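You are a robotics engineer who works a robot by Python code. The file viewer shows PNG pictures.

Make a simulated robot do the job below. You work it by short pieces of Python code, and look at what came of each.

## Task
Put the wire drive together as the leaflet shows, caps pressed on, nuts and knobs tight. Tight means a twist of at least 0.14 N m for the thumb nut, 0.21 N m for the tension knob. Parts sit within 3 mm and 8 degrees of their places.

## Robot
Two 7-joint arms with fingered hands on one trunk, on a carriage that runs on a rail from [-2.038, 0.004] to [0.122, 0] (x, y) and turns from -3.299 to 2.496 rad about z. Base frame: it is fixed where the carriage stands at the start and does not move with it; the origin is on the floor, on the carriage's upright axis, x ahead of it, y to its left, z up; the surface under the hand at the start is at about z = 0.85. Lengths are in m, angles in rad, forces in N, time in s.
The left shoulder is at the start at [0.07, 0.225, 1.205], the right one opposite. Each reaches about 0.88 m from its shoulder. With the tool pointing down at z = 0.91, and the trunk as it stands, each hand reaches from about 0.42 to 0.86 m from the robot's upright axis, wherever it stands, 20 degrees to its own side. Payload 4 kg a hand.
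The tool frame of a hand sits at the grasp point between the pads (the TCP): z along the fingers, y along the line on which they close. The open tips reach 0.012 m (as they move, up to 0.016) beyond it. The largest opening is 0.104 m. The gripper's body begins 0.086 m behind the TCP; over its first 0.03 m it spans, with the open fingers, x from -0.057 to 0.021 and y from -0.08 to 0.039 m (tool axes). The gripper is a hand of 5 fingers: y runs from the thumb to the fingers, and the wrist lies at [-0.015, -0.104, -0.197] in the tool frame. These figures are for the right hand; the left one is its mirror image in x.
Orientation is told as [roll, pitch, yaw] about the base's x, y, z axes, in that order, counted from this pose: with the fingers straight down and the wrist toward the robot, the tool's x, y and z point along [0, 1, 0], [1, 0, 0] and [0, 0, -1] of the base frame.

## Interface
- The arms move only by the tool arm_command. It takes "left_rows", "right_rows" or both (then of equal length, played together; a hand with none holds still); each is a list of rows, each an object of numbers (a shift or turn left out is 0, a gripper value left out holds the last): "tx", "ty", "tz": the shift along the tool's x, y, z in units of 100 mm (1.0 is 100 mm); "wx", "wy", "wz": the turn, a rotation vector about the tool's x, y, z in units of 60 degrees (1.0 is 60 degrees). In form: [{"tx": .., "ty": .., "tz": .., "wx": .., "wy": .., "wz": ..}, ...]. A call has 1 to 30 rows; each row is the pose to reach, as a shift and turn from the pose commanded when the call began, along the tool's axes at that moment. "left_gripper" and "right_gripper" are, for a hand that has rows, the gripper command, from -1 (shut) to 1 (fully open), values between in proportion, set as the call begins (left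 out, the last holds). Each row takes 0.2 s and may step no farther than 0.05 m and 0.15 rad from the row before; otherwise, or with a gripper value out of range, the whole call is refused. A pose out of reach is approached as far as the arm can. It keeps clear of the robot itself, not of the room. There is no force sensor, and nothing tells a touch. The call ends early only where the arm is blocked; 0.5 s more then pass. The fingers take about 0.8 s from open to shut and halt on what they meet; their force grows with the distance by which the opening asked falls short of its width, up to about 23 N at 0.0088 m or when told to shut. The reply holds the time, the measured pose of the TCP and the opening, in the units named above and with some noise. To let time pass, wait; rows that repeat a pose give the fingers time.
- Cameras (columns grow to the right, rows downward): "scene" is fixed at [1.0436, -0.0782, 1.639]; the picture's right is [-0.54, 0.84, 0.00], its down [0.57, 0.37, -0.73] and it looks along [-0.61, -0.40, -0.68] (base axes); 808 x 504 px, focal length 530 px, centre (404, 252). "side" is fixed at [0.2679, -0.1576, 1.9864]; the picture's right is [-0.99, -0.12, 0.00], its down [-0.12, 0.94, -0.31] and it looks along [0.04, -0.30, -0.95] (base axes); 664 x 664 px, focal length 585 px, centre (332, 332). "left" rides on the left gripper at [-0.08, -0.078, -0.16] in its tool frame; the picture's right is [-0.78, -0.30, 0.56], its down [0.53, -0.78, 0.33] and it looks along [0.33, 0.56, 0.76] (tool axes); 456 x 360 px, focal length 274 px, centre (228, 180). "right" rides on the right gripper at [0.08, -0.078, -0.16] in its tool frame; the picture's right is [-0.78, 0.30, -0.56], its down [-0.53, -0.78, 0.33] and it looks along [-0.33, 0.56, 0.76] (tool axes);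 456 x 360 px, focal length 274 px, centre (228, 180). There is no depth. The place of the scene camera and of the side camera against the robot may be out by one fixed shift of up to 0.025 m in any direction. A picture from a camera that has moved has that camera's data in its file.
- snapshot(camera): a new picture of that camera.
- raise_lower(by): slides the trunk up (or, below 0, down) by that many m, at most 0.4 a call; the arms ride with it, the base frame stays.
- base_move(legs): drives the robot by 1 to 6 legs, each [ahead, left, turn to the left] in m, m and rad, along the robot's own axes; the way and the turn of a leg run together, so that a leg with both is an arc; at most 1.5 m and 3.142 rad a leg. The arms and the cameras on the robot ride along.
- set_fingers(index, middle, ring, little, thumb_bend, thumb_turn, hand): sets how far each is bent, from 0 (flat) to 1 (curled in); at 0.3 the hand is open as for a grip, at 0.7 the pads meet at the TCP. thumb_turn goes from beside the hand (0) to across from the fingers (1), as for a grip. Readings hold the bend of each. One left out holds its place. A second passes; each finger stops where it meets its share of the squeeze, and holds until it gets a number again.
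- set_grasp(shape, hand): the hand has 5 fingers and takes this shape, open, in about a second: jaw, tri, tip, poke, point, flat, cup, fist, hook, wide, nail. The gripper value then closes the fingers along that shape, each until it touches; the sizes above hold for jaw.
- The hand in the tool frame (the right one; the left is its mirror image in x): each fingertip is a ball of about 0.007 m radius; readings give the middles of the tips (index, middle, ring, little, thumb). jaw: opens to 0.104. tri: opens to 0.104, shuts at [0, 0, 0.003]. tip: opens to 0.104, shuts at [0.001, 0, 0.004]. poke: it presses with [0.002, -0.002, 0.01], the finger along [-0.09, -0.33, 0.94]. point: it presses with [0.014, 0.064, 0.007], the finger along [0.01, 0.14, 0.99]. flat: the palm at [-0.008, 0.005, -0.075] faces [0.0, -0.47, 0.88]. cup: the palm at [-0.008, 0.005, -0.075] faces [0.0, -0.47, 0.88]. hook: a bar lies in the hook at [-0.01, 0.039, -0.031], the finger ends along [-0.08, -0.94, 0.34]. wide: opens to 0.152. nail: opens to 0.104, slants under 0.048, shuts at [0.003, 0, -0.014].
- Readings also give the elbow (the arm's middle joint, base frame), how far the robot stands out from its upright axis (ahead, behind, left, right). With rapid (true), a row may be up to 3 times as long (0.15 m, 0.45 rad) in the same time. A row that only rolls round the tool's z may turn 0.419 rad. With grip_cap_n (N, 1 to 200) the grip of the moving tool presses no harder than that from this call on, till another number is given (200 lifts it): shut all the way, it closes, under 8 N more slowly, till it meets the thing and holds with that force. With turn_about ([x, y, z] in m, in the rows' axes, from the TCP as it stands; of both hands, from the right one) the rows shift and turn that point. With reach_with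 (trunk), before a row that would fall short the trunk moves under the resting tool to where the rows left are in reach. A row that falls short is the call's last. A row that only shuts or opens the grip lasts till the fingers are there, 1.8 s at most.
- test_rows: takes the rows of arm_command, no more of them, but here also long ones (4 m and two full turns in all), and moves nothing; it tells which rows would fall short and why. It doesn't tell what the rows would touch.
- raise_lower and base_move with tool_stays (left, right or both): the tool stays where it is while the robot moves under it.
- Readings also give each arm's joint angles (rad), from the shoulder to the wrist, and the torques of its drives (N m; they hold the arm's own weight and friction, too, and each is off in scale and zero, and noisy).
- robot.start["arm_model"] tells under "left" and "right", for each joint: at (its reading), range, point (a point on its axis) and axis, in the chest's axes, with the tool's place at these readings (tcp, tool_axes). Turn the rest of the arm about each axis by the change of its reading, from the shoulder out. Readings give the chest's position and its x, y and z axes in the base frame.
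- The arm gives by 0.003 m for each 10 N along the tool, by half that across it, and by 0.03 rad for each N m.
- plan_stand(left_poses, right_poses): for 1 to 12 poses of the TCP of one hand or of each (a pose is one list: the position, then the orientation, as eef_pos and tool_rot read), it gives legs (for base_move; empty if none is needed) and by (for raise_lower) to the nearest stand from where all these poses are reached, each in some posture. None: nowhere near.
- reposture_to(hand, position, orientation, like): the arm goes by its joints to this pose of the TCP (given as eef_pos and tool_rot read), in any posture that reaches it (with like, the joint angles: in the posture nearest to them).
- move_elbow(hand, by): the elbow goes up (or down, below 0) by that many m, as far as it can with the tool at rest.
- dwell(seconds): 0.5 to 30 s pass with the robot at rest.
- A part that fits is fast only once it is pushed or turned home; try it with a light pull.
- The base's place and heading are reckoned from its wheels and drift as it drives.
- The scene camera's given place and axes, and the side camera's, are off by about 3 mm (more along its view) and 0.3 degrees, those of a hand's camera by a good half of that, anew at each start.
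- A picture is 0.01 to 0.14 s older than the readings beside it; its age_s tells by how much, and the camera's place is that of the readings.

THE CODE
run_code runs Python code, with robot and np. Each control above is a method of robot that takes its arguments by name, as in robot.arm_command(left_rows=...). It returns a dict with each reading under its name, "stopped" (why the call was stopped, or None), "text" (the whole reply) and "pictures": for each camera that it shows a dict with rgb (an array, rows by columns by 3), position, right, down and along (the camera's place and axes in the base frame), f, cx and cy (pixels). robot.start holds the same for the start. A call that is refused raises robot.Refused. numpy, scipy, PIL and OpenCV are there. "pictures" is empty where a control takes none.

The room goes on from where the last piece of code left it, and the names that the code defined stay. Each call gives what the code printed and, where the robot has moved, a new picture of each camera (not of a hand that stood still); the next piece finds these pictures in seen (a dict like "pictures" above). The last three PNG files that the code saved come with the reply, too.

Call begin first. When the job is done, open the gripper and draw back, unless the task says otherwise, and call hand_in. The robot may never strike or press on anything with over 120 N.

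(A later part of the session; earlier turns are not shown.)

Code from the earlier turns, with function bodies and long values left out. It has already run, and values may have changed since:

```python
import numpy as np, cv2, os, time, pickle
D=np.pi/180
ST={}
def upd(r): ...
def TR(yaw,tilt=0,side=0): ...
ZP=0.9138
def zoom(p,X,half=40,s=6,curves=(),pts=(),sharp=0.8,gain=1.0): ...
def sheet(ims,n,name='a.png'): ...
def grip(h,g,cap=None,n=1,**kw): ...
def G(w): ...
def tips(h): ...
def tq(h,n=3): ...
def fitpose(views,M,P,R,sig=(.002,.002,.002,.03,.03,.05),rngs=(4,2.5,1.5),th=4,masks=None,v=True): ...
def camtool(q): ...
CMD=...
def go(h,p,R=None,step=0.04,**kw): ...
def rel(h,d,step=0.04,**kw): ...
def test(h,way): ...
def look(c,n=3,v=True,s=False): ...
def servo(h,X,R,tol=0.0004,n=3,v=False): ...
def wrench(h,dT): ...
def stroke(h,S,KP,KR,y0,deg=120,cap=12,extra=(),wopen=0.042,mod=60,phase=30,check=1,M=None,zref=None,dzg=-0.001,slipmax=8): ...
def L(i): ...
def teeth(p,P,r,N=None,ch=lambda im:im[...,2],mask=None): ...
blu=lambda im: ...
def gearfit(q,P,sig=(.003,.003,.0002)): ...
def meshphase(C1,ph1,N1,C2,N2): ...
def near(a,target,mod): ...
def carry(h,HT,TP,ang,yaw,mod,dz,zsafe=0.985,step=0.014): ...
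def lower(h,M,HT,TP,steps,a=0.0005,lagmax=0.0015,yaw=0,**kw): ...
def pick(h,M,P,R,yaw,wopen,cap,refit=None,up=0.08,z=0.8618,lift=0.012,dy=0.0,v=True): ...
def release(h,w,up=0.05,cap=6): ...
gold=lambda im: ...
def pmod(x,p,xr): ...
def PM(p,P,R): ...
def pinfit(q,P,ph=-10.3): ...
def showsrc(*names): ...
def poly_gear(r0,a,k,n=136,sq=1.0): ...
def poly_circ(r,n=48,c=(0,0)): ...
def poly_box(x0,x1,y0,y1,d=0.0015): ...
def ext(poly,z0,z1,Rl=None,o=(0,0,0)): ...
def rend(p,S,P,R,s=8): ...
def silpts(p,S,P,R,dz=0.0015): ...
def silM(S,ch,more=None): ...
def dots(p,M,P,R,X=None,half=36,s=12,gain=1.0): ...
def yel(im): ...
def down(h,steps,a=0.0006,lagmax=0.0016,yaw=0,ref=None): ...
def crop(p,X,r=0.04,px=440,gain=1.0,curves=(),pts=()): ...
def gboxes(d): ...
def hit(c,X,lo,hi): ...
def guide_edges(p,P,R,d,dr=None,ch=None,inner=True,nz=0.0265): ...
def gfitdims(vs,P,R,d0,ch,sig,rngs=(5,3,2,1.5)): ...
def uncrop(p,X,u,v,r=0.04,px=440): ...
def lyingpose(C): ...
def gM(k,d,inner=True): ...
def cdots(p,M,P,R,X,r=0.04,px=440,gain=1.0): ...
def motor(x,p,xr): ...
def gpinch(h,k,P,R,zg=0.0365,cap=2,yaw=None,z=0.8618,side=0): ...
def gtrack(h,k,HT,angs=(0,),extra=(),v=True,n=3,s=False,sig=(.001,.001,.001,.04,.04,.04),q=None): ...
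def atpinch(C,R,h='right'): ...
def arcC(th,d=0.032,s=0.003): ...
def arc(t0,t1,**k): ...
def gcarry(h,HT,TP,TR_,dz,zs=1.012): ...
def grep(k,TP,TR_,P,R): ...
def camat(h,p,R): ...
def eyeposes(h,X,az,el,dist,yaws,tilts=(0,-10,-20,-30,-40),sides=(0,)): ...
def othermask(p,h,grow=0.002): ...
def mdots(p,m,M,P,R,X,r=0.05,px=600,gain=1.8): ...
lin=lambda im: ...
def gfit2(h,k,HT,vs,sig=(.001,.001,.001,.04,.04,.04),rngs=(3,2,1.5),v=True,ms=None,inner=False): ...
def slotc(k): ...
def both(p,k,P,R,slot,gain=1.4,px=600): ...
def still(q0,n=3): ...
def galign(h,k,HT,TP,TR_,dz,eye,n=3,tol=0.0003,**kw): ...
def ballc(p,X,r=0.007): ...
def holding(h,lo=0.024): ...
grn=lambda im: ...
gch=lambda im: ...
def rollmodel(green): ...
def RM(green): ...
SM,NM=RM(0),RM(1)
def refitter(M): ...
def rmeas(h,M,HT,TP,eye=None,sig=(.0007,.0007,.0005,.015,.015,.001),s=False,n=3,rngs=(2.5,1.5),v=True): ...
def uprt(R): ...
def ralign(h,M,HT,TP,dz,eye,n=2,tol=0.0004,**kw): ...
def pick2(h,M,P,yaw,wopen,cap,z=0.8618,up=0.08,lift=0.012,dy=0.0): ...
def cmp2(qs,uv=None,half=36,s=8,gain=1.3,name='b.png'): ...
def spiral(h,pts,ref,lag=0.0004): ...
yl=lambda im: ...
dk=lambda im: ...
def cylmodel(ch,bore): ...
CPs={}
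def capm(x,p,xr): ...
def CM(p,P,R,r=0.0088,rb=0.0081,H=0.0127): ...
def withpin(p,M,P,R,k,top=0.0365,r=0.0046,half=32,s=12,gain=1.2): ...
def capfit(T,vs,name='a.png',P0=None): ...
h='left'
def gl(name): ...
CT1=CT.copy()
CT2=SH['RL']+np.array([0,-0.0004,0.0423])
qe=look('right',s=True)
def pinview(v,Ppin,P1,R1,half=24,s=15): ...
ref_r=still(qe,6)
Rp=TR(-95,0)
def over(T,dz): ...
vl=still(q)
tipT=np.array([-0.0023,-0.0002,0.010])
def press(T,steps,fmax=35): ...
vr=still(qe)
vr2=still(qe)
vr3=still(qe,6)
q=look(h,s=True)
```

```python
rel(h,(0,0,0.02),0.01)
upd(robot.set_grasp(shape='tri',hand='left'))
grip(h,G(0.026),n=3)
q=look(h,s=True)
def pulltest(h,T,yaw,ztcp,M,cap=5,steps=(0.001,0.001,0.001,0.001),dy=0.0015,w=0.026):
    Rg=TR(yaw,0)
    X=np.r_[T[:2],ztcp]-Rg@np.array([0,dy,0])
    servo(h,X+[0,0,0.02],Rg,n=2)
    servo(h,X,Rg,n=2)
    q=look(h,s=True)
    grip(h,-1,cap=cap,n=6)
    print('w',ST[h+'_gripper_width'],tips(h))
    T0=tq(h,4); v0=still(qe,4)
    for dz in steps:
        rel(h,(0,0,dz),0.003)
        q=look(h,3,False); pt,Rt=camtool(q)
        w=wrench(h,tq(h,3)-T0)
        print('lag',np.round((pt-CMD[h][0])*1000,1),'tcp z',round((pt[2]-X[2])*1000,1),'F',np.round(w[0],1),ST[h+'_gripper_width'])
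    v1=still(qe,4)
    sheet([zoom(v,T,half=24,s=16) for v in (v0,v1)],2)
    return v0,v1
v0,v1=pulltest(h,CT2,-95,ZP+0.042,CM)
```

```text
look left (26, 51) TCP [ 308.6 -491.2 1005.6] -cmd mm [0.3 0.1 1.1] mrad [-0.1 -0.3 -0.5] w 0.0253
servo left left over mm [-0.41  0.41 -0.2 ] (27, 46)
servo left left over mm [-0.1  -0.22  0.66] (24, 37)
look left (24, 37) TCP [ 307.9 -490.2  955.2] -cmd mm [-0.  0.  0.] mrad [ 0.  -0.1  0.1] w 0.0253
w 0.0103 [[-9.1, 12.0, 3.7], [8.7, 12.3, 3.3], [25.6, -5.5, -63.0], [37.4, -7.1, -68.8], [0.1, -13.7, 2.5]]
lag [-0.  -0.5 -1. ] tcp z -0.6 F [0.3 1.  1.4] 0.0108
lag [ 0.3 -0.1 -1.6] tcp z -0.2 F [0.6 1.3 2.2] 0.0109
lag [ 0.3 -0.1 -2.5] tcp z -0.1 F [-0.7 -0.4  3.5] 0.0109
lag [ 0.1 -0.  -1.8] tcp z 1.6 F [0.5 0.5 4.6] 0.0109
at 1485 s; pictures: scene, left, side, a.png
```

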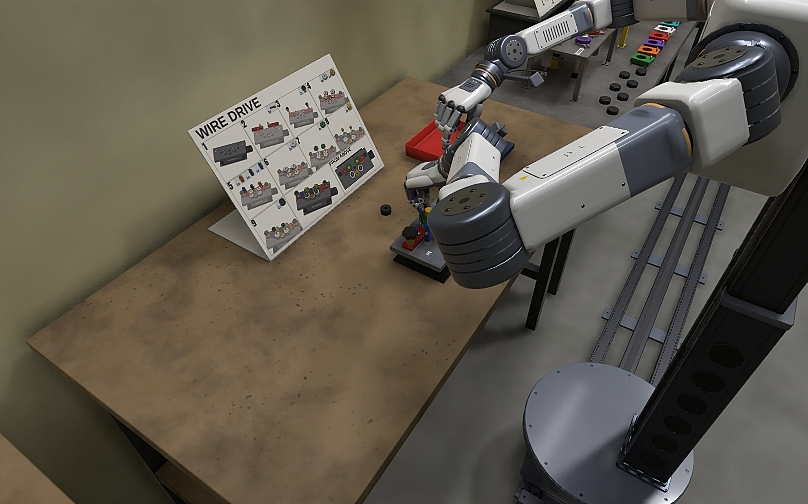

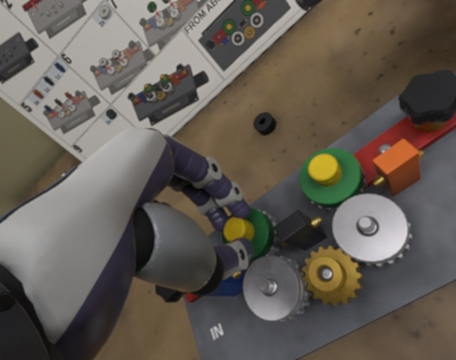

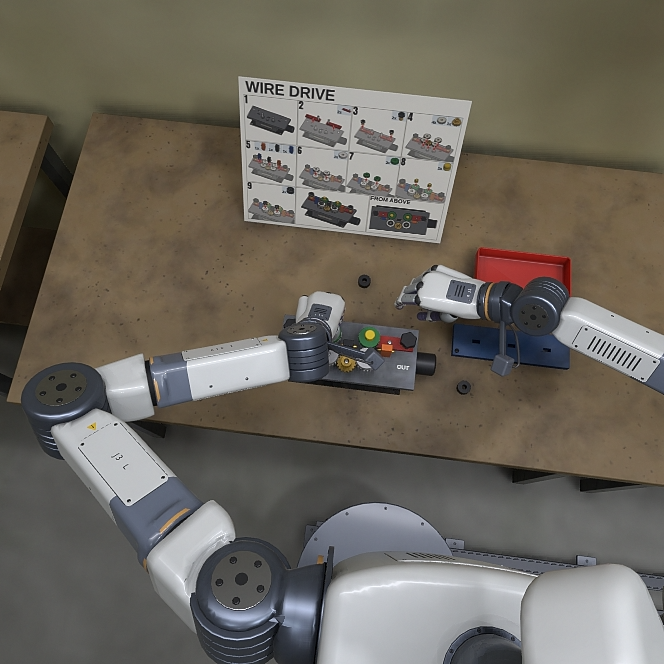

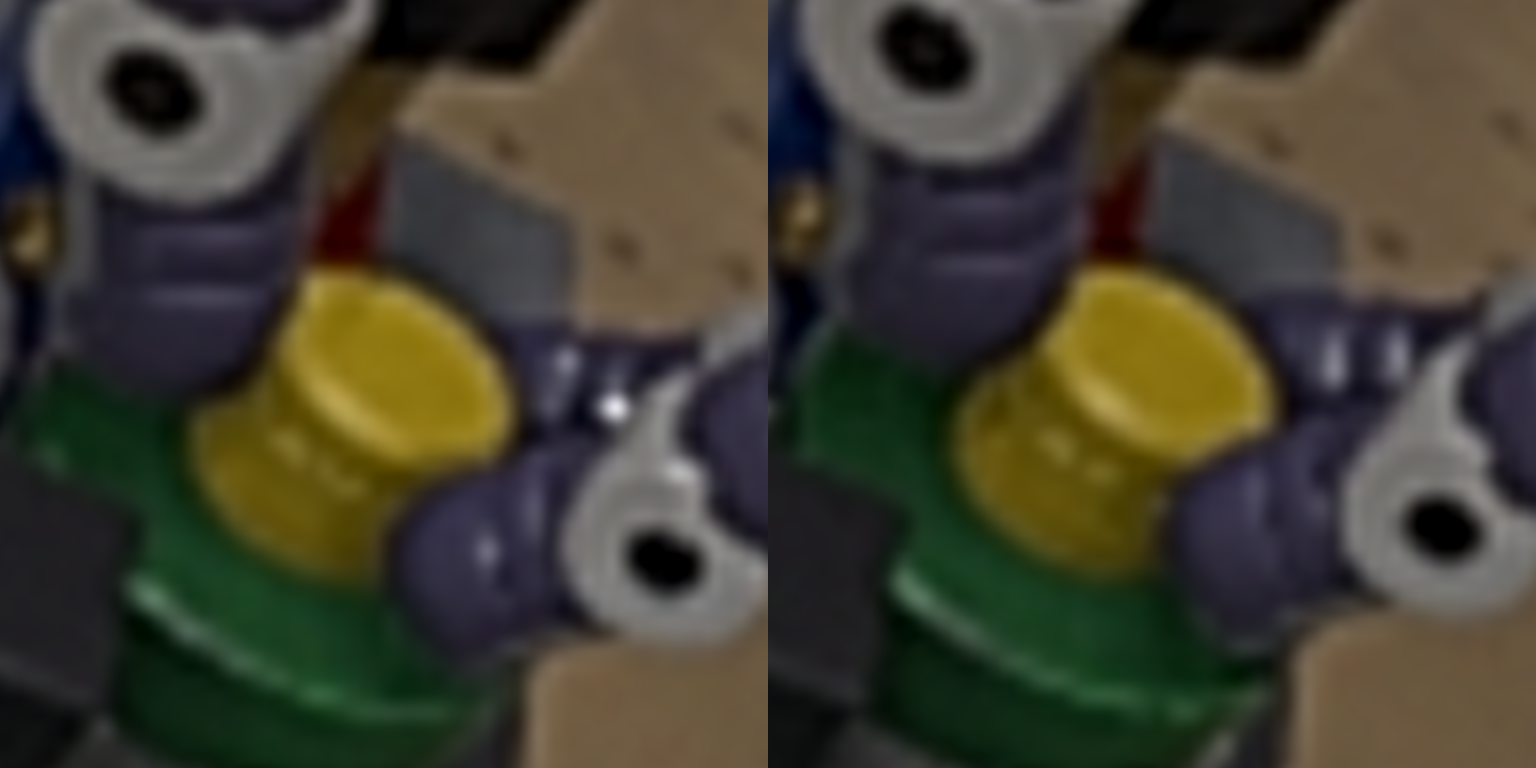

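```python
rel(h,(0,0,-0.0018),0.003)
release(h,0.026,up=0.05,cap=5)
go('right',[0.12,-0.52,1.03],TR(-12,-24))
qe=look('right',s=True)
upd(robot.set_grasp(shape='poke',hand='left'))
q=look(h,s=True)
go(h,over(CT1,0.035),Rp)
ref_r=still(qe,6)
servo(h,over(CT1-[0.0003,0,0],0.004),Rp)
q=look(h,s=True); print(ST['left_fingertips'][0])
press(CT1,[0.002,0.002,0.0015,0.0015,0.0015,0.0015],fmax=21)
vr2=still(qe)
rel(h,(0,0,0.035),0.005)
vr3=still(qe,6)
sheet([zoom(v,CT1,half=24,s=12) for v in (ref_r,vr2,vr3)],3)
```

```text
look right (43, 66) TCP [ 121.6 -519.  1029. ] -cmd mm [ 1.6  1.  -1. ] mrad [-2.2 -0.8  1.1] w 0.0313
look left (26, 50) TCP [ 308.1 -489.6 1007.4] -cmd mm [0.3 0.7 0. ] mrad [-0.1 -0.4  1. ] w 0.0
servo left left over mm [ 0.23 -0.83  0.06] (22, 39)
look left (23, 40) TCP [ 237.3 -490.9  970.7] -cmd mm [ 0.  -0.  -0.1] mrad [-0.1  0.4  0.1] w 0.0
[-0.0018, -0.0007, 0.0034]
lag [1.  0.4 0.1] tip [-1.8 -0.7  3.4] ball-top [ 1.   1.7 44.6] w [array([0.08, 0.32, 0.43]), array([-0.  ,  0.01,  0.03])] None
lag [ 0.  -0.2  0.1] tip [-1.8 -0.7  3.4] ball-top [ 0.1  1.1 42.6] w [array([0.3 , 0.61, 1.6 ]), array([-0.01,  0.01,  0.03])] None
lag [ 0.2 -0.4  1. ] tip [-1.8 -0.7  3.4] ball-top [ 0.3  0.9 42. ] w [array([-0.45,  0.05, -3.41]), array([-0.02,  0.  ,  0.04])] None
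lag [0.3 0.9 3.7] tip [-1.8  0.2  2.6] ball-top [ 0.3  1.3 44. ] w [array([-0.54, -0.5 , -7.39]), array([-0.02, -0.01,  0.09])] None
off by [-0.0002 -0.0006 -0.0058] [ 0.0054 -0.0063 -0.0011]
lag [0.2 0.2 5.3] tip [-2.3  1.7  2.8] ball-top [-0.5 -0.8 43.9] w [array([-0.89, -1.2 , -9.37]), array([-0.01,  0.  ,  0.05])] None
off by [-0.0001 -0.0006 -0.0073] [ 0.0043 -0.0072 -0.0001]
lag [ 0.1 -0.   6.6] tip [-1.4  1.   3. ] ball-top [ 0.4 -0.5 43.5] w [array([ -2.  ,  -0.09, -12.27]), array([ 0.01,  0.01, -0.02])] None
at 1511 s; pictures: scene, right, left, side, a.png
```

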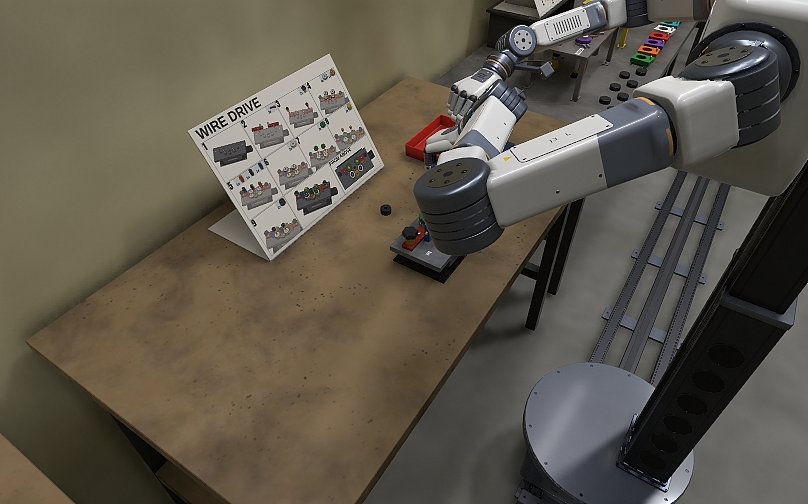

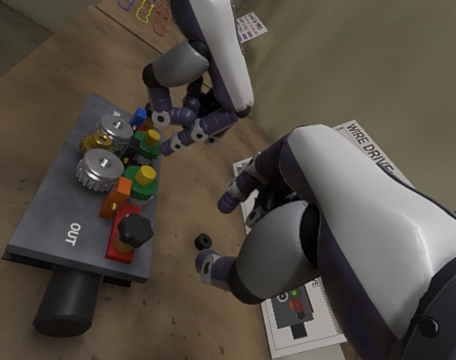

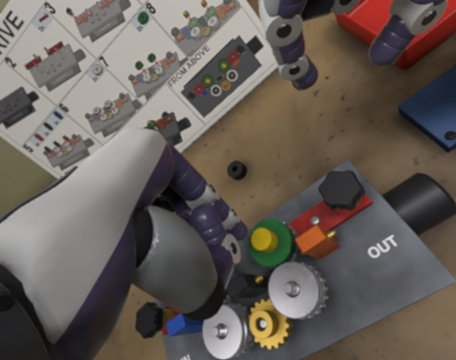

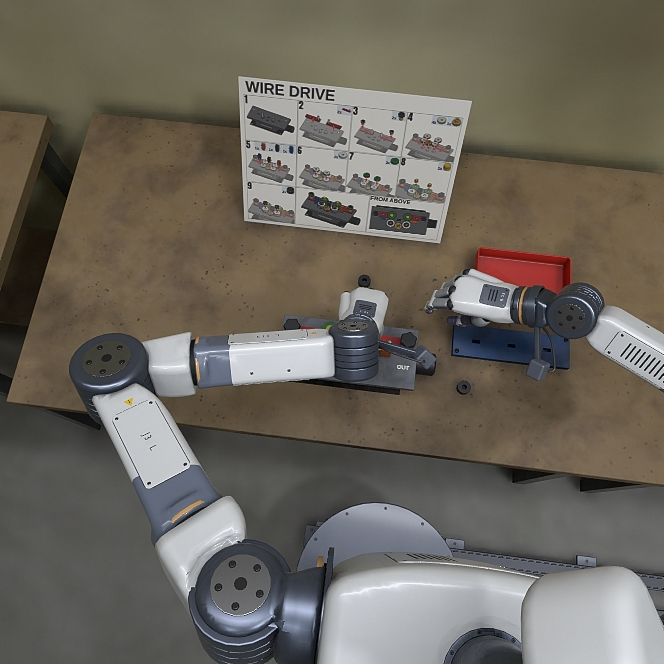

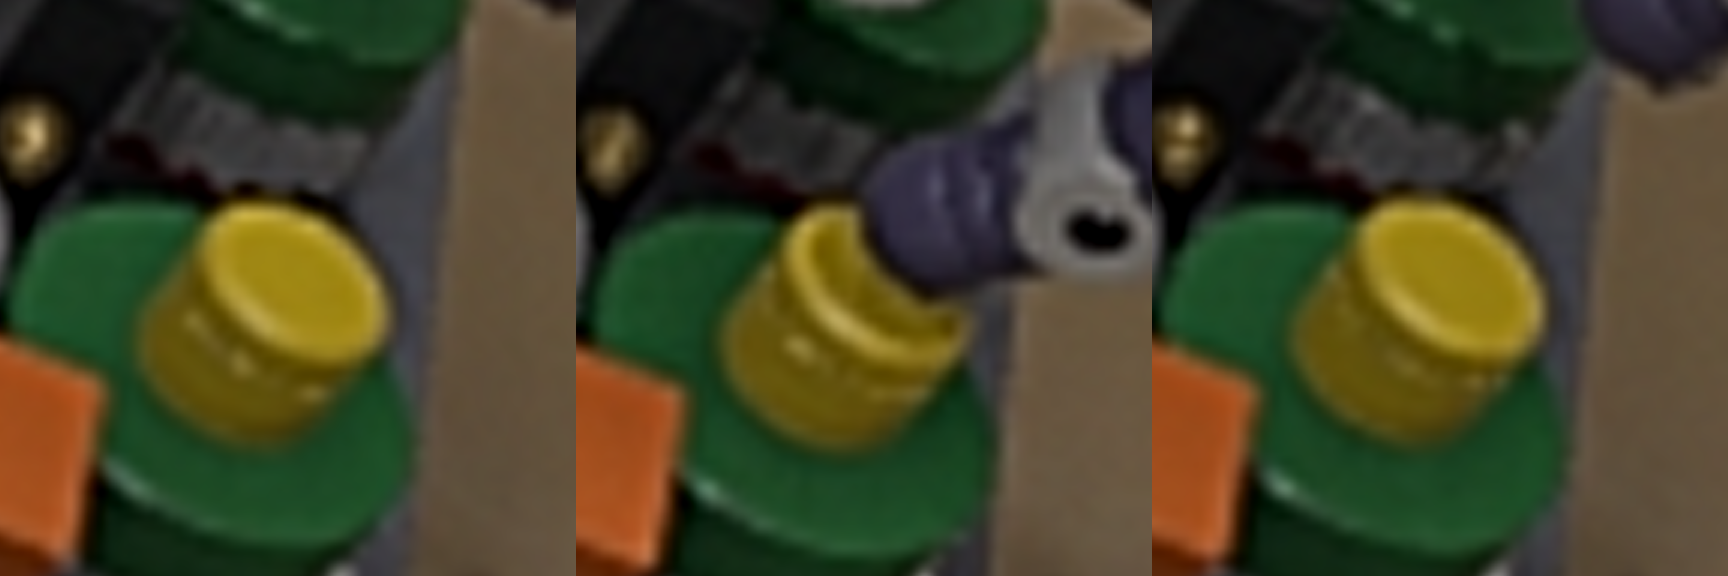

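```python
rel(h,(0,0,0.01),0.01)
upd(robot.set_grasp(shape='tri',hand='left'))
grip(h,G(0.026),n=3)
q=look(h,s=True)
v0,v1=pulltest(h,CT1-[0.0004,0,0],-95,ZP+0.042,CM)
```

```text
look left (22, 49) TCP [ 237.2 -491.3 1004.9] -cmd mm [-0.1 -0.4 -0.7] mrad [2.4 2.4 0.2] w 0.0239
servo left left over mm [-0.93  0.67 -0.61] (22, 49)
servo left left over mm [0.35 0.06 0.23] (19, 36)
look left (22, 36) TCP [ 234.9 -489.8  955.5] -cmd mm [-0.  0. -0.] mrad [-0.2 -0.   0.1] w 0.0247
w 0.0091 [[-9.4, 11.8, 5.2], [8.7, 13.7, 3.9], [24.8, -5.9, -62.9], [37.4, -7.1, -68.7], [0.5, -14.0, 2.9]]
lag [-0.  -0.7 -1. ] tcp z -0.3 F [ 0.4 -0.3  2.1] 0.0101
lag [-0.  -1.1 -1.1] tcp z 0.7 F [ 0.4 -0.8  4. ] 0.0097
lag [-0.1 -1.3 -1.2] tcp z 1.6 F [ 0.8 -1.6  4.2] 0.0097
lag [-0.2 -1.1 -1.6] tcp z 2.1 F [ 2.3 -1.5  4.3] 0.0101
at 1530 s; pictures: scene, left, side, a.png
```

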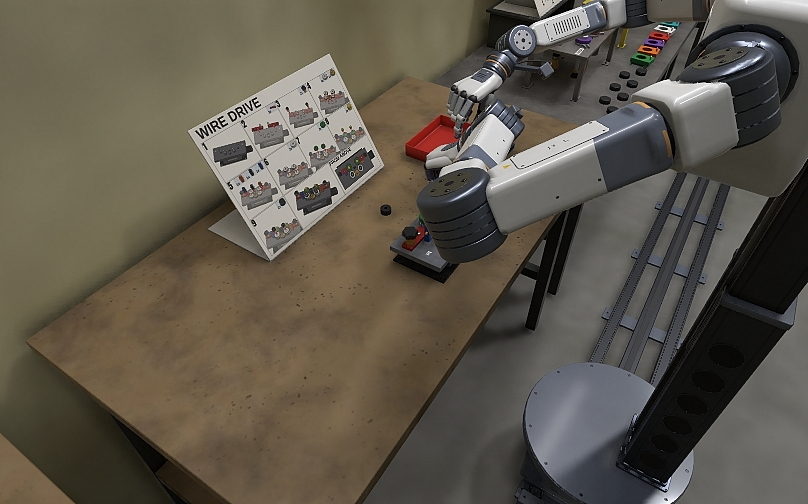

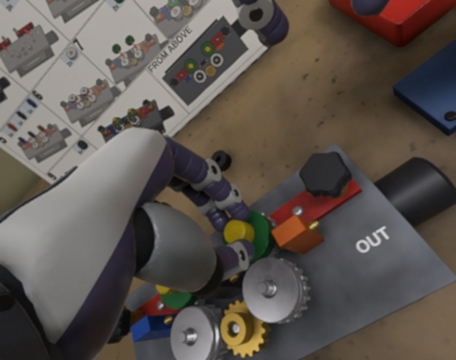

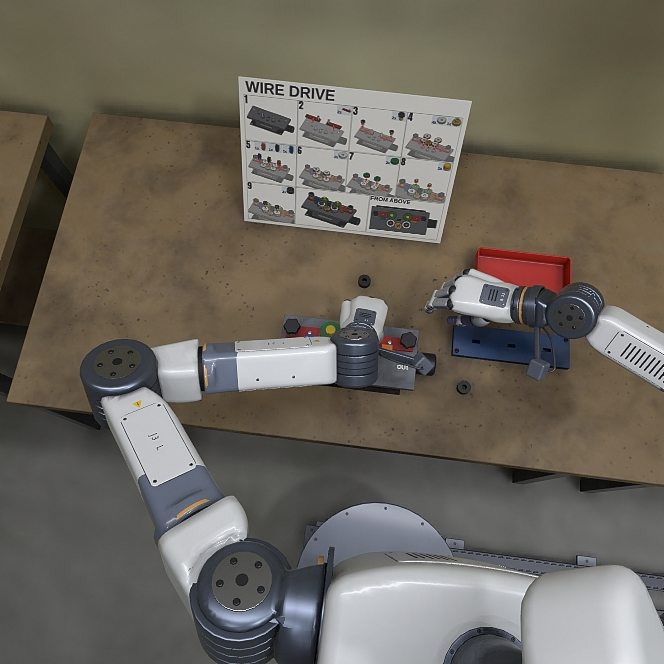

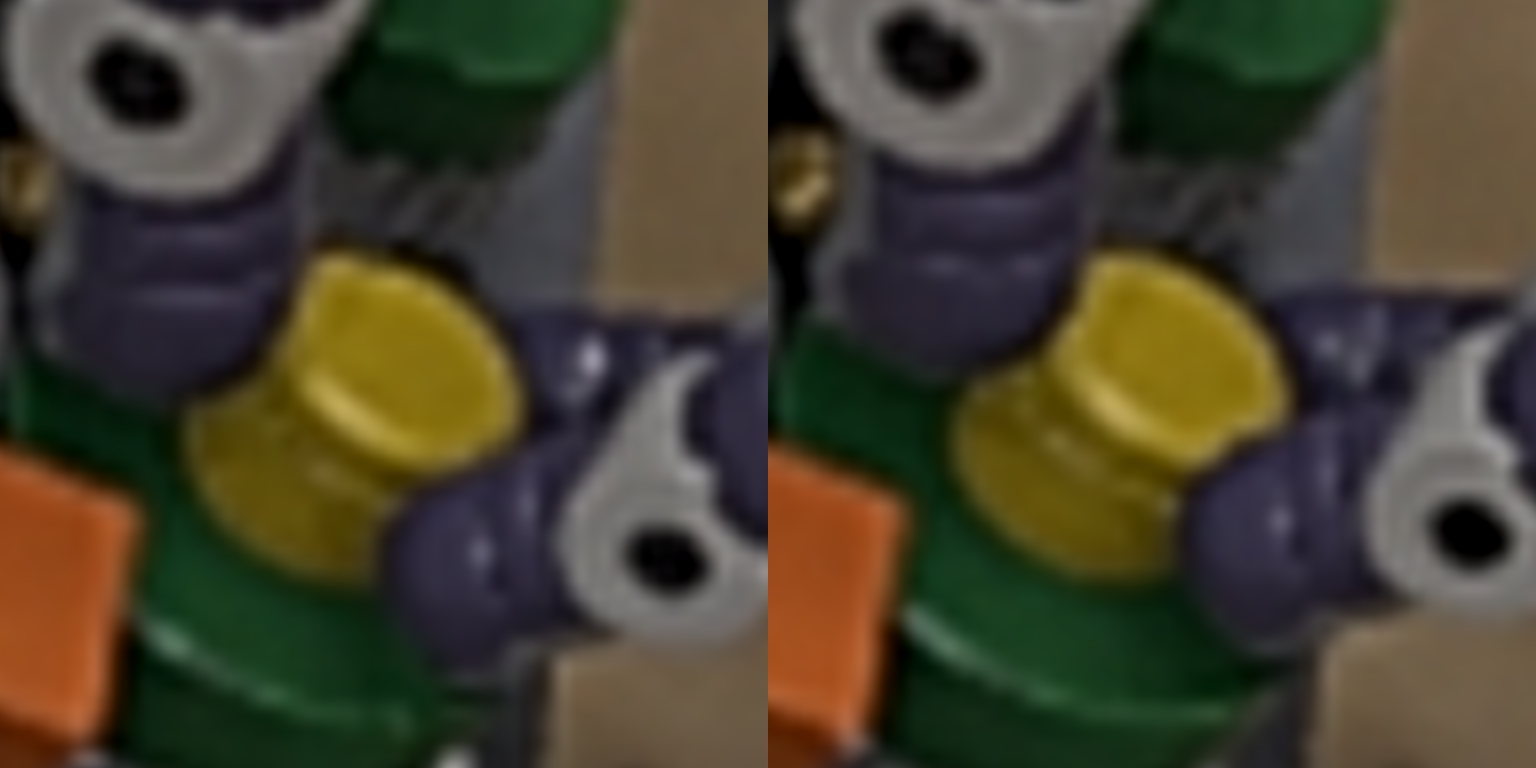

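```python
rel(h,(0,0,-0.0015),0.003)
release(h,0.026,up=0.05,cap=5)
q=look(h,s=True)
P,R=capfit(CT1,[still(q),still(qe)],'b.png')
go('right',[0.05,-0.50,1.05],TR(-12,-24))
T1=np.array(CPs['t1'][:3])
print(test(h,[(np.r_[T1[:2],1.0],TR(-150,0)),(np.r_[T1[:2],0.862],TR(-150,0))]))
for y in (-60,-90,-120,-150,-175):
    print(y,test(h,[(np.r_[T1[:2],1.0],TR(y,0)),(np.r_[T1[:2],0.862],TR(y,0))]))
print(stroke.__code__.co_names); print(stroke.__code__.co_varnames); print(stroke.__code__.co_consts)
```

```text
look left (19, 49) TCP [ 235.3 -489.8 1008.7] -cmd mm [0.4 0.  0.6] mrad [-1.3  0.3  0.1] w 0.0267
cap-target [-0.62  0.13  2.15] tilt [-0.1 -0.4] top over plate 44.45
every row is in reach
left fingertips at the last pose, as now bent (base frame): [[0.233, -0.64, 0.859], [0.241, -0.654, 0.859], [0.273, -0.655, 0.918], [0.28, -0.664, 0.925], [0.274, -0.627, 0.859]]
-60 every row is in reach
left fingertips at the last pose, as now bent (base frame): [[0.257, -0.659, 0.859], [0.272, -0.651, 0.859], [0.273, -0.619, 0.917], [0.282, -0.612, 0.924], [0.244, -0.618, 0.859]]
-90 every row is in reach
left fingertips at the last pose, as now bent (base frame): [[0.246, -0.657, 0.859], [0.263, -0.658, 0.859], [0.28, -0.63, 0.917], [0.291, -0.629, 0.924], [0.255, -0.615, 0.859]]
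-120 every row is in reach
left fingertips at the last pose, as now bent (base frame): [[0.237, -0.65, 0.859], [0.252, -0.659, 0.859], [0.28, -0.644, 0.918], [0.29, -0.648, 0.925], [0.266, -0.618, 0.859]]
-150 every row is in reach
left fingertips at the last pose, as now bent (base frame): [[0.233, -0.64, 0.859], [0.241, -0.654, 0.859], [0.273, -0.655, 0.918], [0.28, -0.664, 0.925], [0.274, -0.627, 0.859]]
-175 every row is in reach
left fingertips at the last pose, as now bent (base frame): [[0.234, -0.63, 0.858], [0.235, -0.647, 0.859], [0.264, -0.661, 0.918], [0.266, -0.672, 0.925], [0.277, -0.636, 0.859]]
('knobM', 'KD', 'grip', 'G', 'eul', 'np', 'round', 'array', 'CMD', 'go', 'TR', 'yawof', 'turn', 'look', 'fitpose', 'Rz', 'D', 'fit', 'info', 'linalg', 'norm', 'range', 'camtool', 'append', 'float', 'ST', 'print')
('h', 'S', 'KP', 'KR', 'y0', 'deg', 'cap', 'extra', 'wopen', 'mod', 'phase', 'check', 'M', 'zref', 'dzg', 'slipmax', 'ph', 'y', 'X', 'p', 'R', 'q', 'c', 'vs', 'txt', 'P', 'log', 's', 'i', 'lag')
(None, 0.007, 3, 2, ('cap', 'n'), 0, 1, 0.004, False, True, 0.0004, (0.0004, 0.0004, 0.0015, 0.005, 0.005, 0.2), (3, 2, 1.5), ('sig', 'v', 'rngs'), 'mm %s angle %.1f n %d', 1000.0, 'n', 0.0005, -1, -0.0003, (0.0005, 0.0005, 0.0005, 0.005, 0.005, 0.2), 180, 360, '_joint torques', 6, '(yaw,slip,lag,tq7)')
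at 1536 s; pictures: scene, right, left, side, b.png
```

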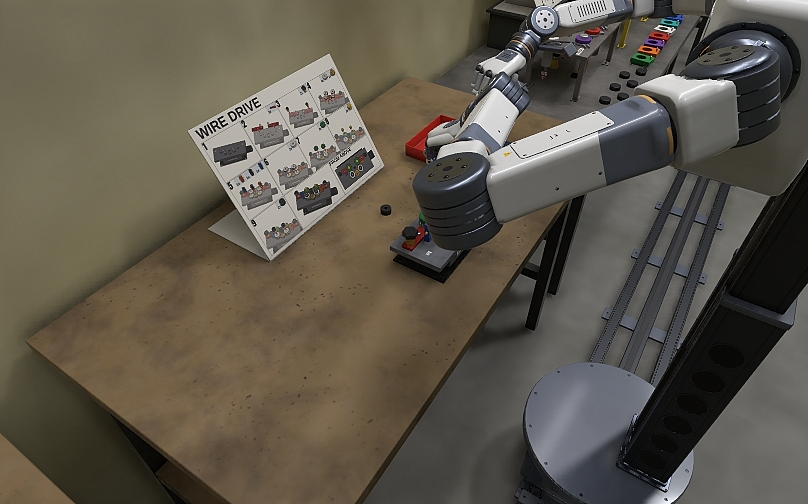

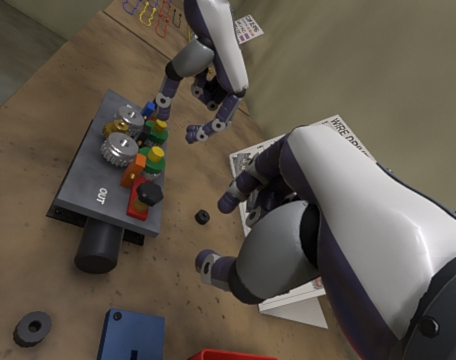

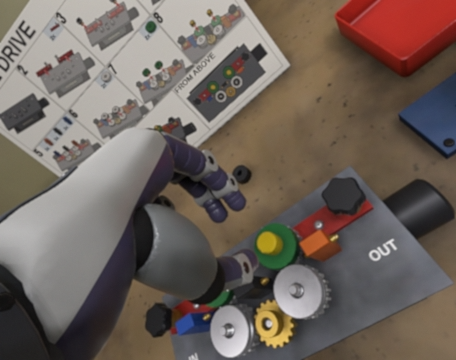

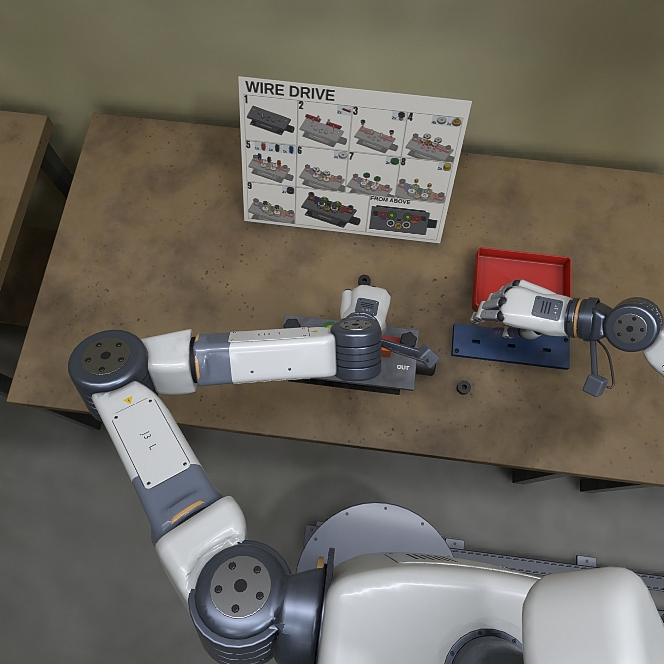

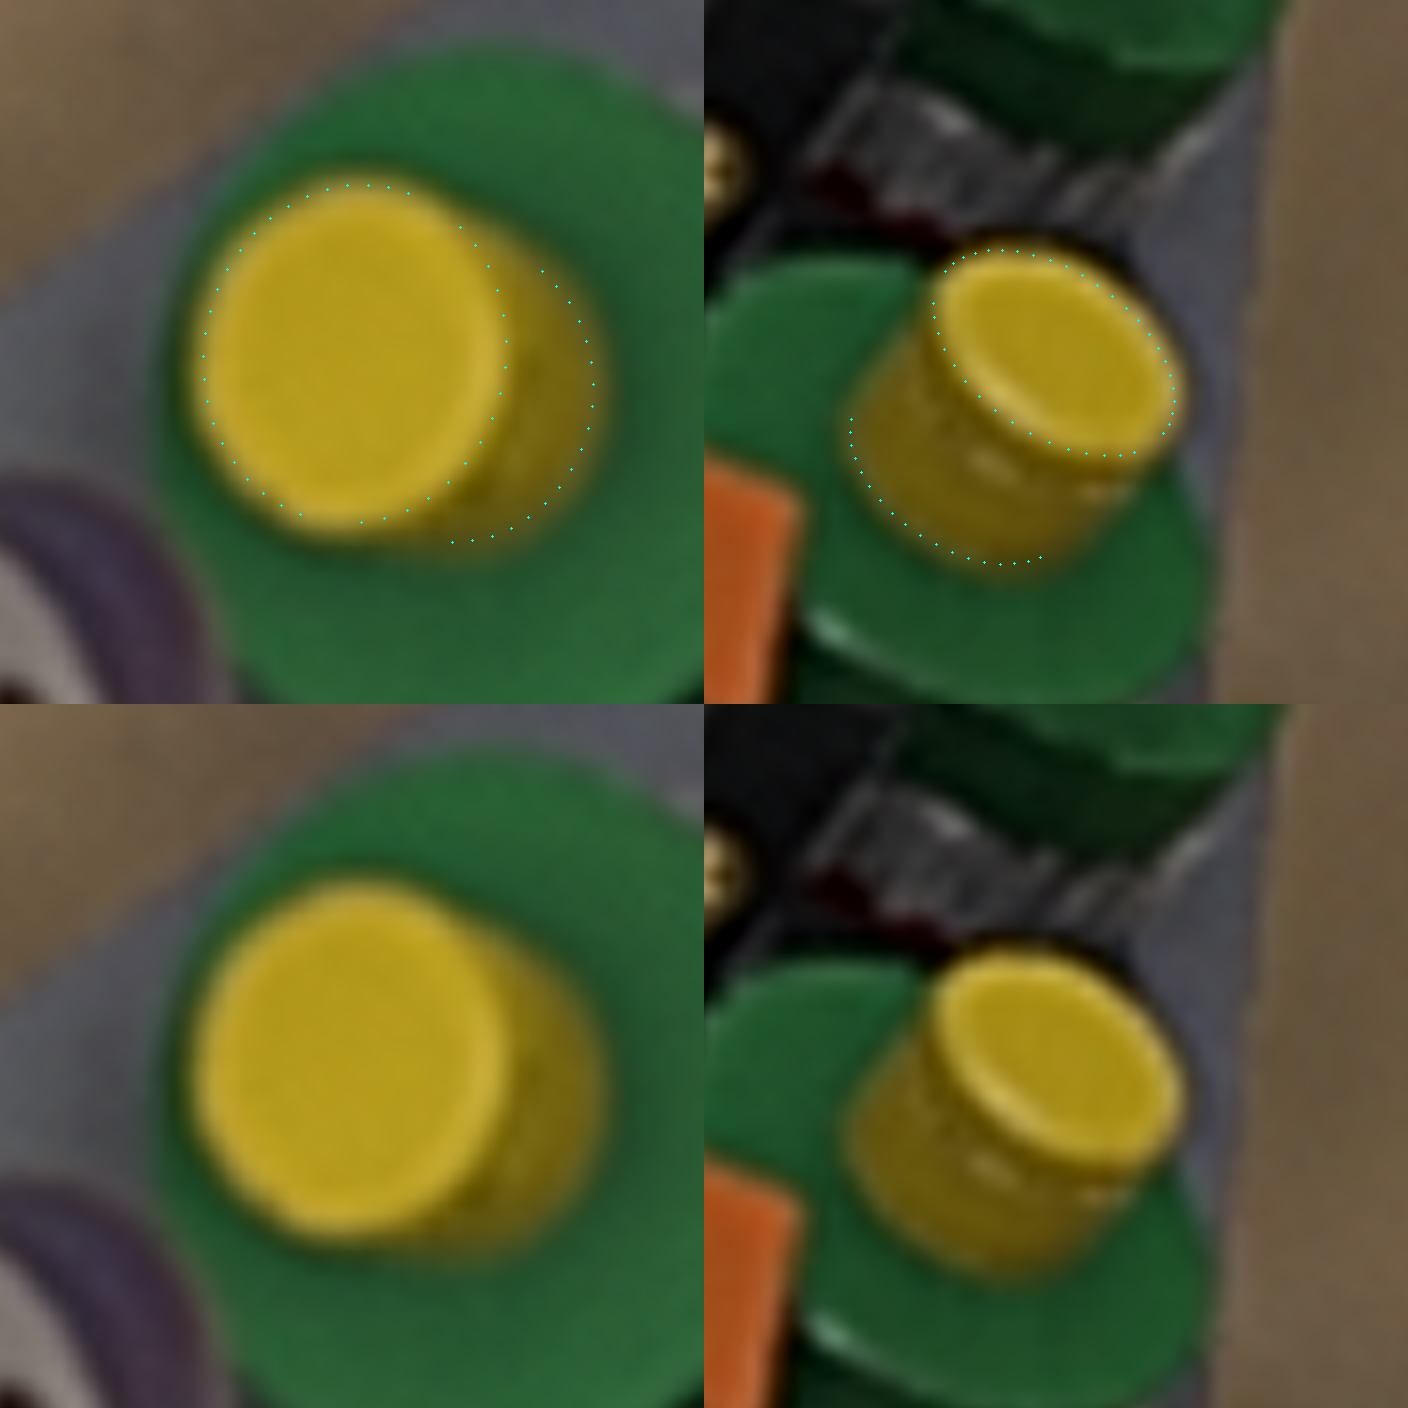

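```python
go(h,[0.39,-0.51,1.03],TR(-150,-15))
go(h,[0.39,-0.51,1.02],TR(-168,-24))
go('right',[0.15,-0.52,1.02],TR(-12,-24))
ql=look('left',6,s=True); qe=look('right',6,s=True)
vs=[ql,qe]
def both(vs,name='a.png'):
    ims=[]
    for k,T in (('RL',CT2),('RR',CT1)):
        P,R=fitpose(vs,CM,T+[0,0,0.001],np.eye(3),sig=(0.001,0.001,0.002,0.02,0.02,0.001),rngs=(3,2,1.5),masks=None,v=False)
        Pr,Rr=fitpose(vs,NM,np.r_[T[:2],ZP+0.0296],np.eye(3),sig=(0.001,0.001,0.002,0.01,0.01,0.001),rngs=(2.5,2,1.5),masks=None,v=False)
        print(k,'cap',np.round((P-np.r_[T[:2],ZP])*1000,2),'tilt',np.round(R[:2,2]/D,1),'roll',np.round((Pr-np.r_[T[:2],ZP])*1000,2),np.round(Rr[:2,2]/D,1),'diff',round((P[2]-Pr[2])*1000,2))
        ims+=[zoom(v,T-[0,0,0.008],half=26,s=14) for v in vs]
    sheet(ims,len(vs),name)
both(vs)
print('earlier pair'); 
both([vl,ref_r],'c.png') if False else None
```

```text
look left (19, 47) TCP [ 389.7 -510.8 1020.3] -cmd mm [-0.3 -0.8  0.3] mrad [-5.6  0.6 -2.8] w 0.0267
look right (46, 66) TCP [ 146.5 -521.7 1019.1] -cmd mm [-3.5 -1.7 -0.9] mrad [3.6 2.9 1. ] w 0.0313
RL cap [-0.05  0.25 43.77] tilt [-0.7  0.6] roll [ 0.25 -0.22 29.72] [ 0.8 -0.2] diff 14.04
RR cap [-0.2   0.14 43.68] tilt [0.5 0.2] roll [ 0.22  0.27 29.52] [-0.1 -0.3] diff 14.15
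earlier pair
at 1540 s; pictures: scene, right, left, side, a.png
```

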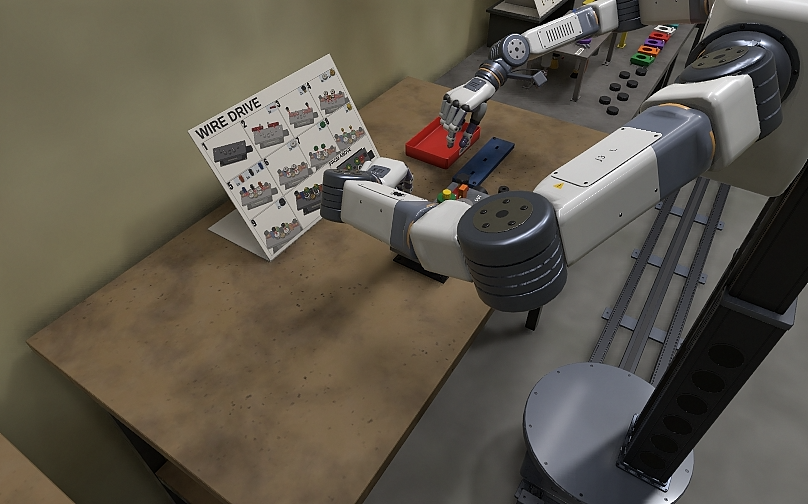

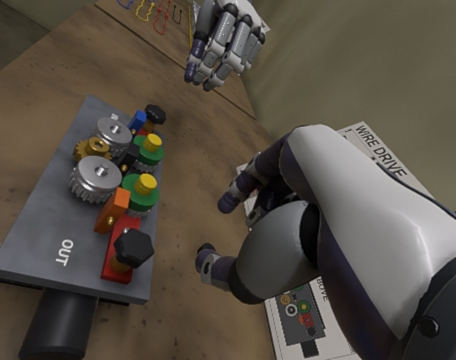

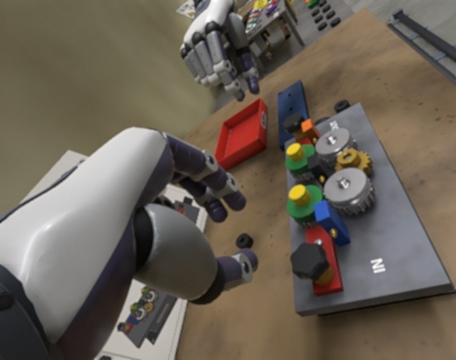

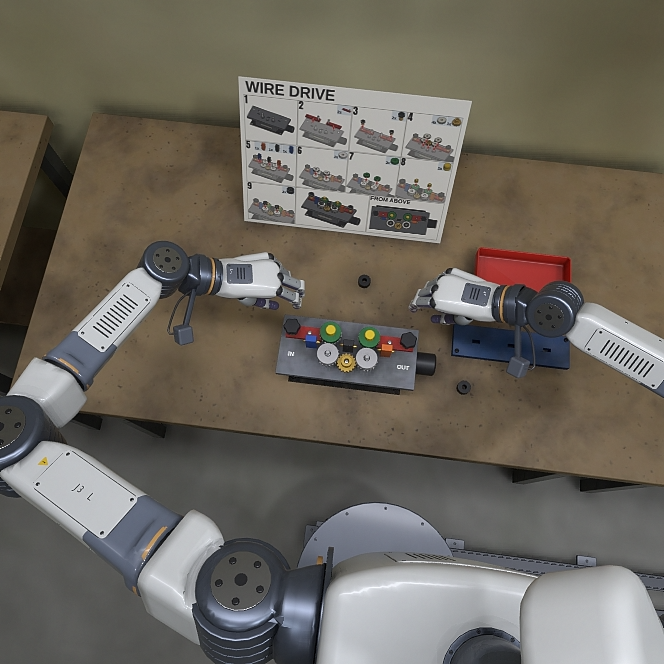

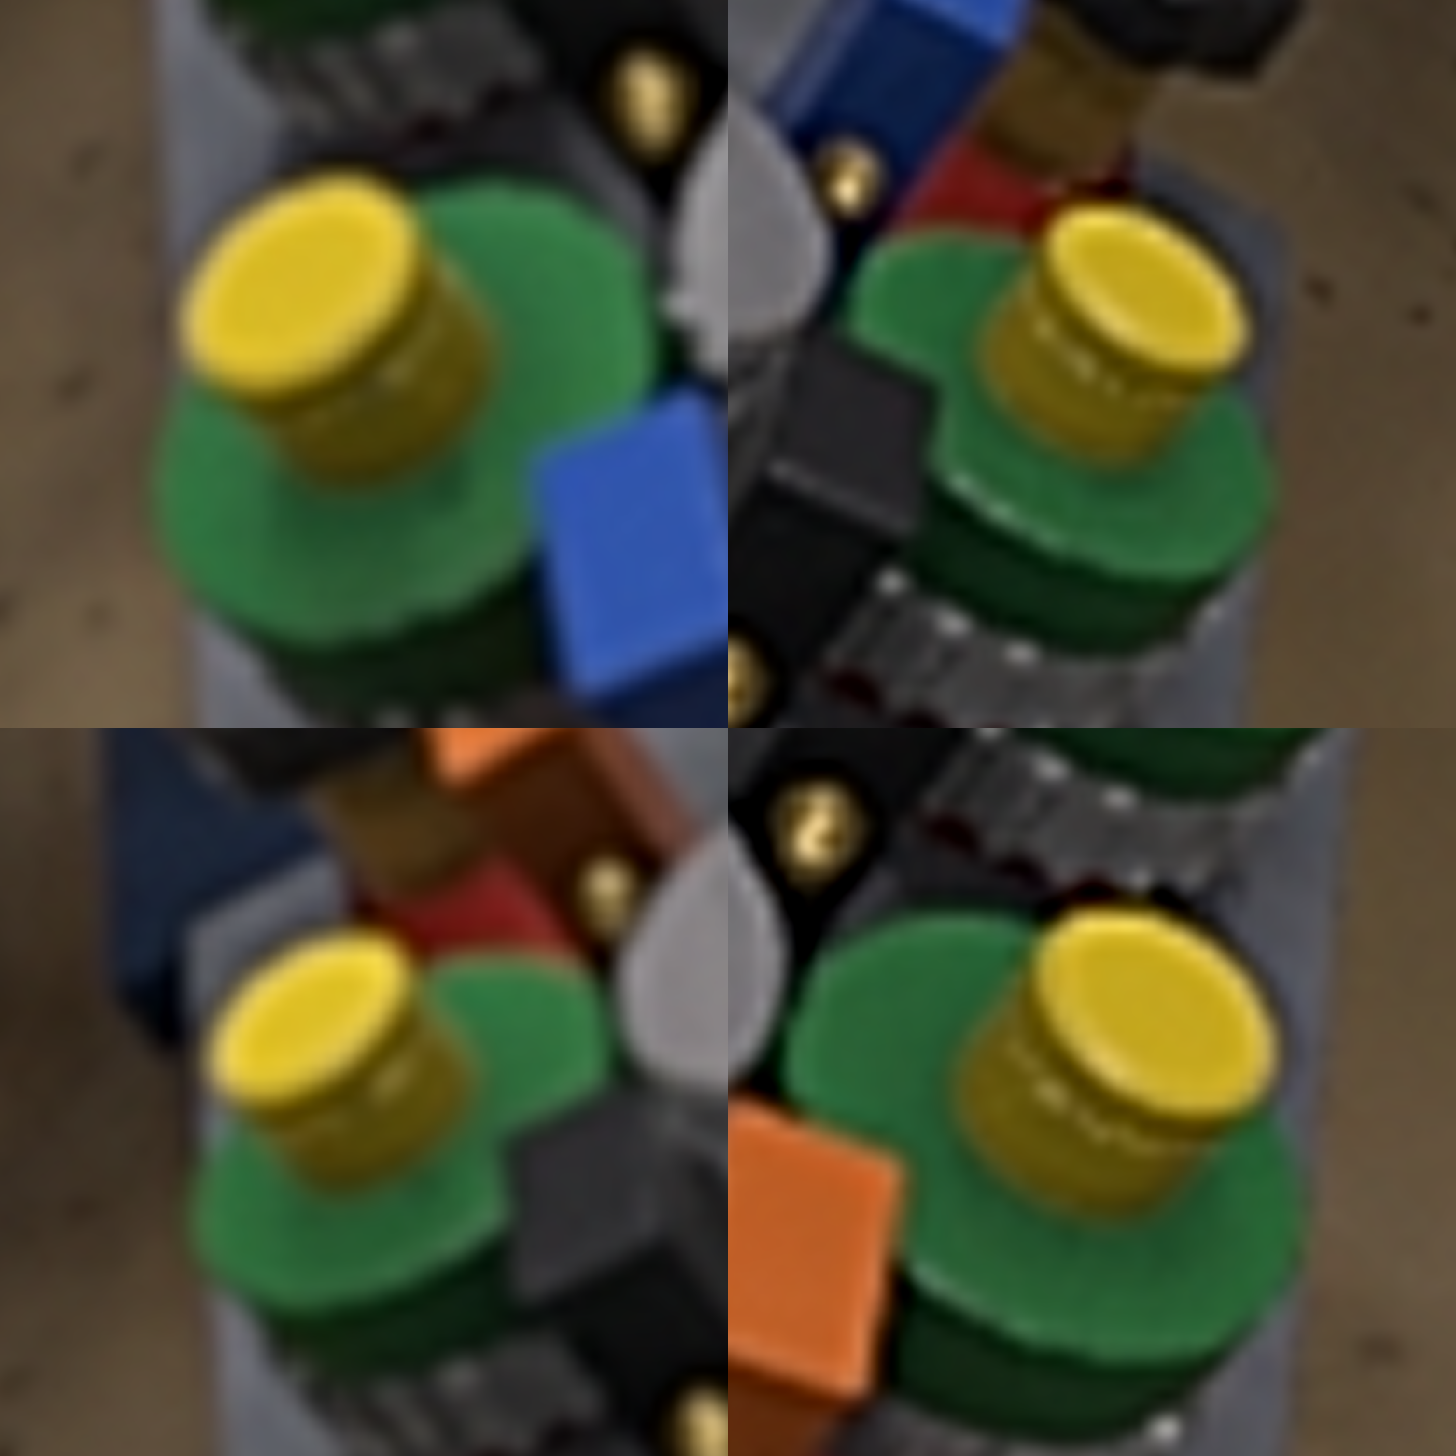

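```python
go('right',[0.11,-0.52,1.03],TR(-12,-24)); qe=look('right',s=True)
upd(robot.set_grasp(shape='poke',hand='left'))
q=look(h,s=True)
Rp=TR(-160,-19)
ballT=np.array([-0.002,-0.0003,0.0032])
def over(T,dz): return np.r_[T[:2],ZP+0.0435+0.007+dz]-Rp@ballT
print(test(h,[(over(CT2,0.04),Rp),(over(CT2,-0.012),Rp),(over(CT1,0.04),Rp),(over(CT1,-0.012),Rp)]))
go(h,over(CT2,0.04),Rp)
ref_r=still(qe,6)
servo(h,over(CT2,0.003),Rp)
q=look(h,s=True); print(ST['left_fingertips'][0],ST['left_joint angles'])
def press(T,steps,fmax=24):
    T0=tq(h,4); t0=np.array(ST[h+'_fingertips'][0])
    for dz in steps:
        rel(h,(0,0,-dz),0.003)
        q=look(h,3,False); pt,Rt=camtool(q)
        t=np.array(ST[h+'_fingertips'][0]); ball=pt+Rt@t
        w=wrench(h,tq(h,3)-T0)
        lag=(pt-CMD[h][0])*1000
        print('lag',np.round(lag,1),'tip',np.round(t*1000,1),'ball-top',np.round((ball-[T[0],T[1],ZP+0.007])*1000,1),'F',np.round(w[0],1),ST['stopped'])
        if -w[0][2]>fmax or ST['stopped'] or np.linalg.norm(t-t0)>0.004 or np.linalg.norm(ball[:2]-T[:2])>0.005: break
press(CT2,[0.003,0.002,0.002,0.002,0.0015,0.0015,0.0015,0.0015,0.0015])
vr2=still(qe)
p,R=CMD[h]; go(h,np.r_[p[:2],over(CT2,0.04)[2]],R,step=0.006)
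vr3=still(qe,6)
sheet([zoom(v,CT2,half=24,s=12) for v in (ref_r,vr2,vr3)],3)
```

```text
look right (47, 66) TCP [ 110.7 -519.6 1030.6] -cmd mm [0.7 0.4 0.6] mrad [0.7 0.7 1.7] w 0.0313
look left (21, 47) TCP [ 389.3 -510.4 1020.5] -cmd mm [-0.4  0.4  0.2] mrad [-0.3  0.7  0.1] w 0.0
every row is in reach
left fingertips at the last pose, as now bent (base frame): [[0.23, -0.494, 0.952], [0.258, -0.495, 0.996], [0.268, -0.508, 1.0], [0.276, -0.52, 1.005], [0.246, -0.479, 0.992]]
servo left left over mm [-0.16 -0.67 -0.12] (19, 26)
look left (20, 26) TCP [ 309.1 -492.9  970.6] -cmd mm [-0.1  0.   0. ] mrad [-0.2 -0.2 -0. ] w 0.0
[-0.0019, 0.0001, 0.0026] [1.056, 1.129, -1.552, 1.761, 2.292, -0.508, -1.292]
lag [ 0.  -0.3  0.3] tip [-1.9  0.1  2.6] ball-top [-0.   0.3 44.6] F [0.3 0.5 0.3] None
lag [ 0.1 -0.2  0.3] tip [-1.9  0.1  2.6] ball-top [ 0.1  0.3 42.7] F [ 0.2  0.1 -1.1] None
lag [ 0.4 -0.   2.1] tip [-0.9  0.3  2.2] ball-top [ 0.7 -0.5 42.9] F [ 0.1 -0.2 -3.5] None
lag [ 0.3 -0.3  4.4] tip [-1.9  2.   2.8] ball-top [-1.6 -0.4 43.2] F [ 1.1  1.8 -6.5] None
lag [-0.1 -0.4  5. ] tip [-2.3 -0.3  2.7] ball-top [ 0.   0.6 41.6] F [-0.5  0.4 -8.4] None
off by [-0.0011 -0.0004 -0.0056] [ 0.0049 -0.0068 -0.0007]
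lag [1.2 0.3 6.2] tip [-2.   2.1  3.4] ball-top [-0.9  0.2 41.5] F [ -3.3  -1.7 -11.7] None
off by [-0.0028 -0.0019 -0.0075] [ 0.0056 -0.0086 -0.0007]
lag [1.9 0.6 7.7] tip [-1.1  2.5  3.4] ball-top [-0.3 -0.5 41.5] F [ -4.3  -3.1 -14. ] None
off by [-0.0029 -0.0018 -0.0089] [ 0.0052 -0.013  -0.001 ]
lag [2.  0.5 9. ] tip [-1.1  2.5  3.4] ball-top [-0.2 -0.5 41.4] F [ -4.7  -3.1 -16.8] None
off by [-0.0028 -0.0017 -0.0104] [ 0.0052 -0.013  -0.001 ]
lag [ 2.   0.5 10.5] tip [-1.1  2.5  3.4] ball-top [-0.2 -0.6 41.4] F [ -5.1  -3.8 -19.5] None
at 1568 s; pictures: scene, right, left, side, a.png
```

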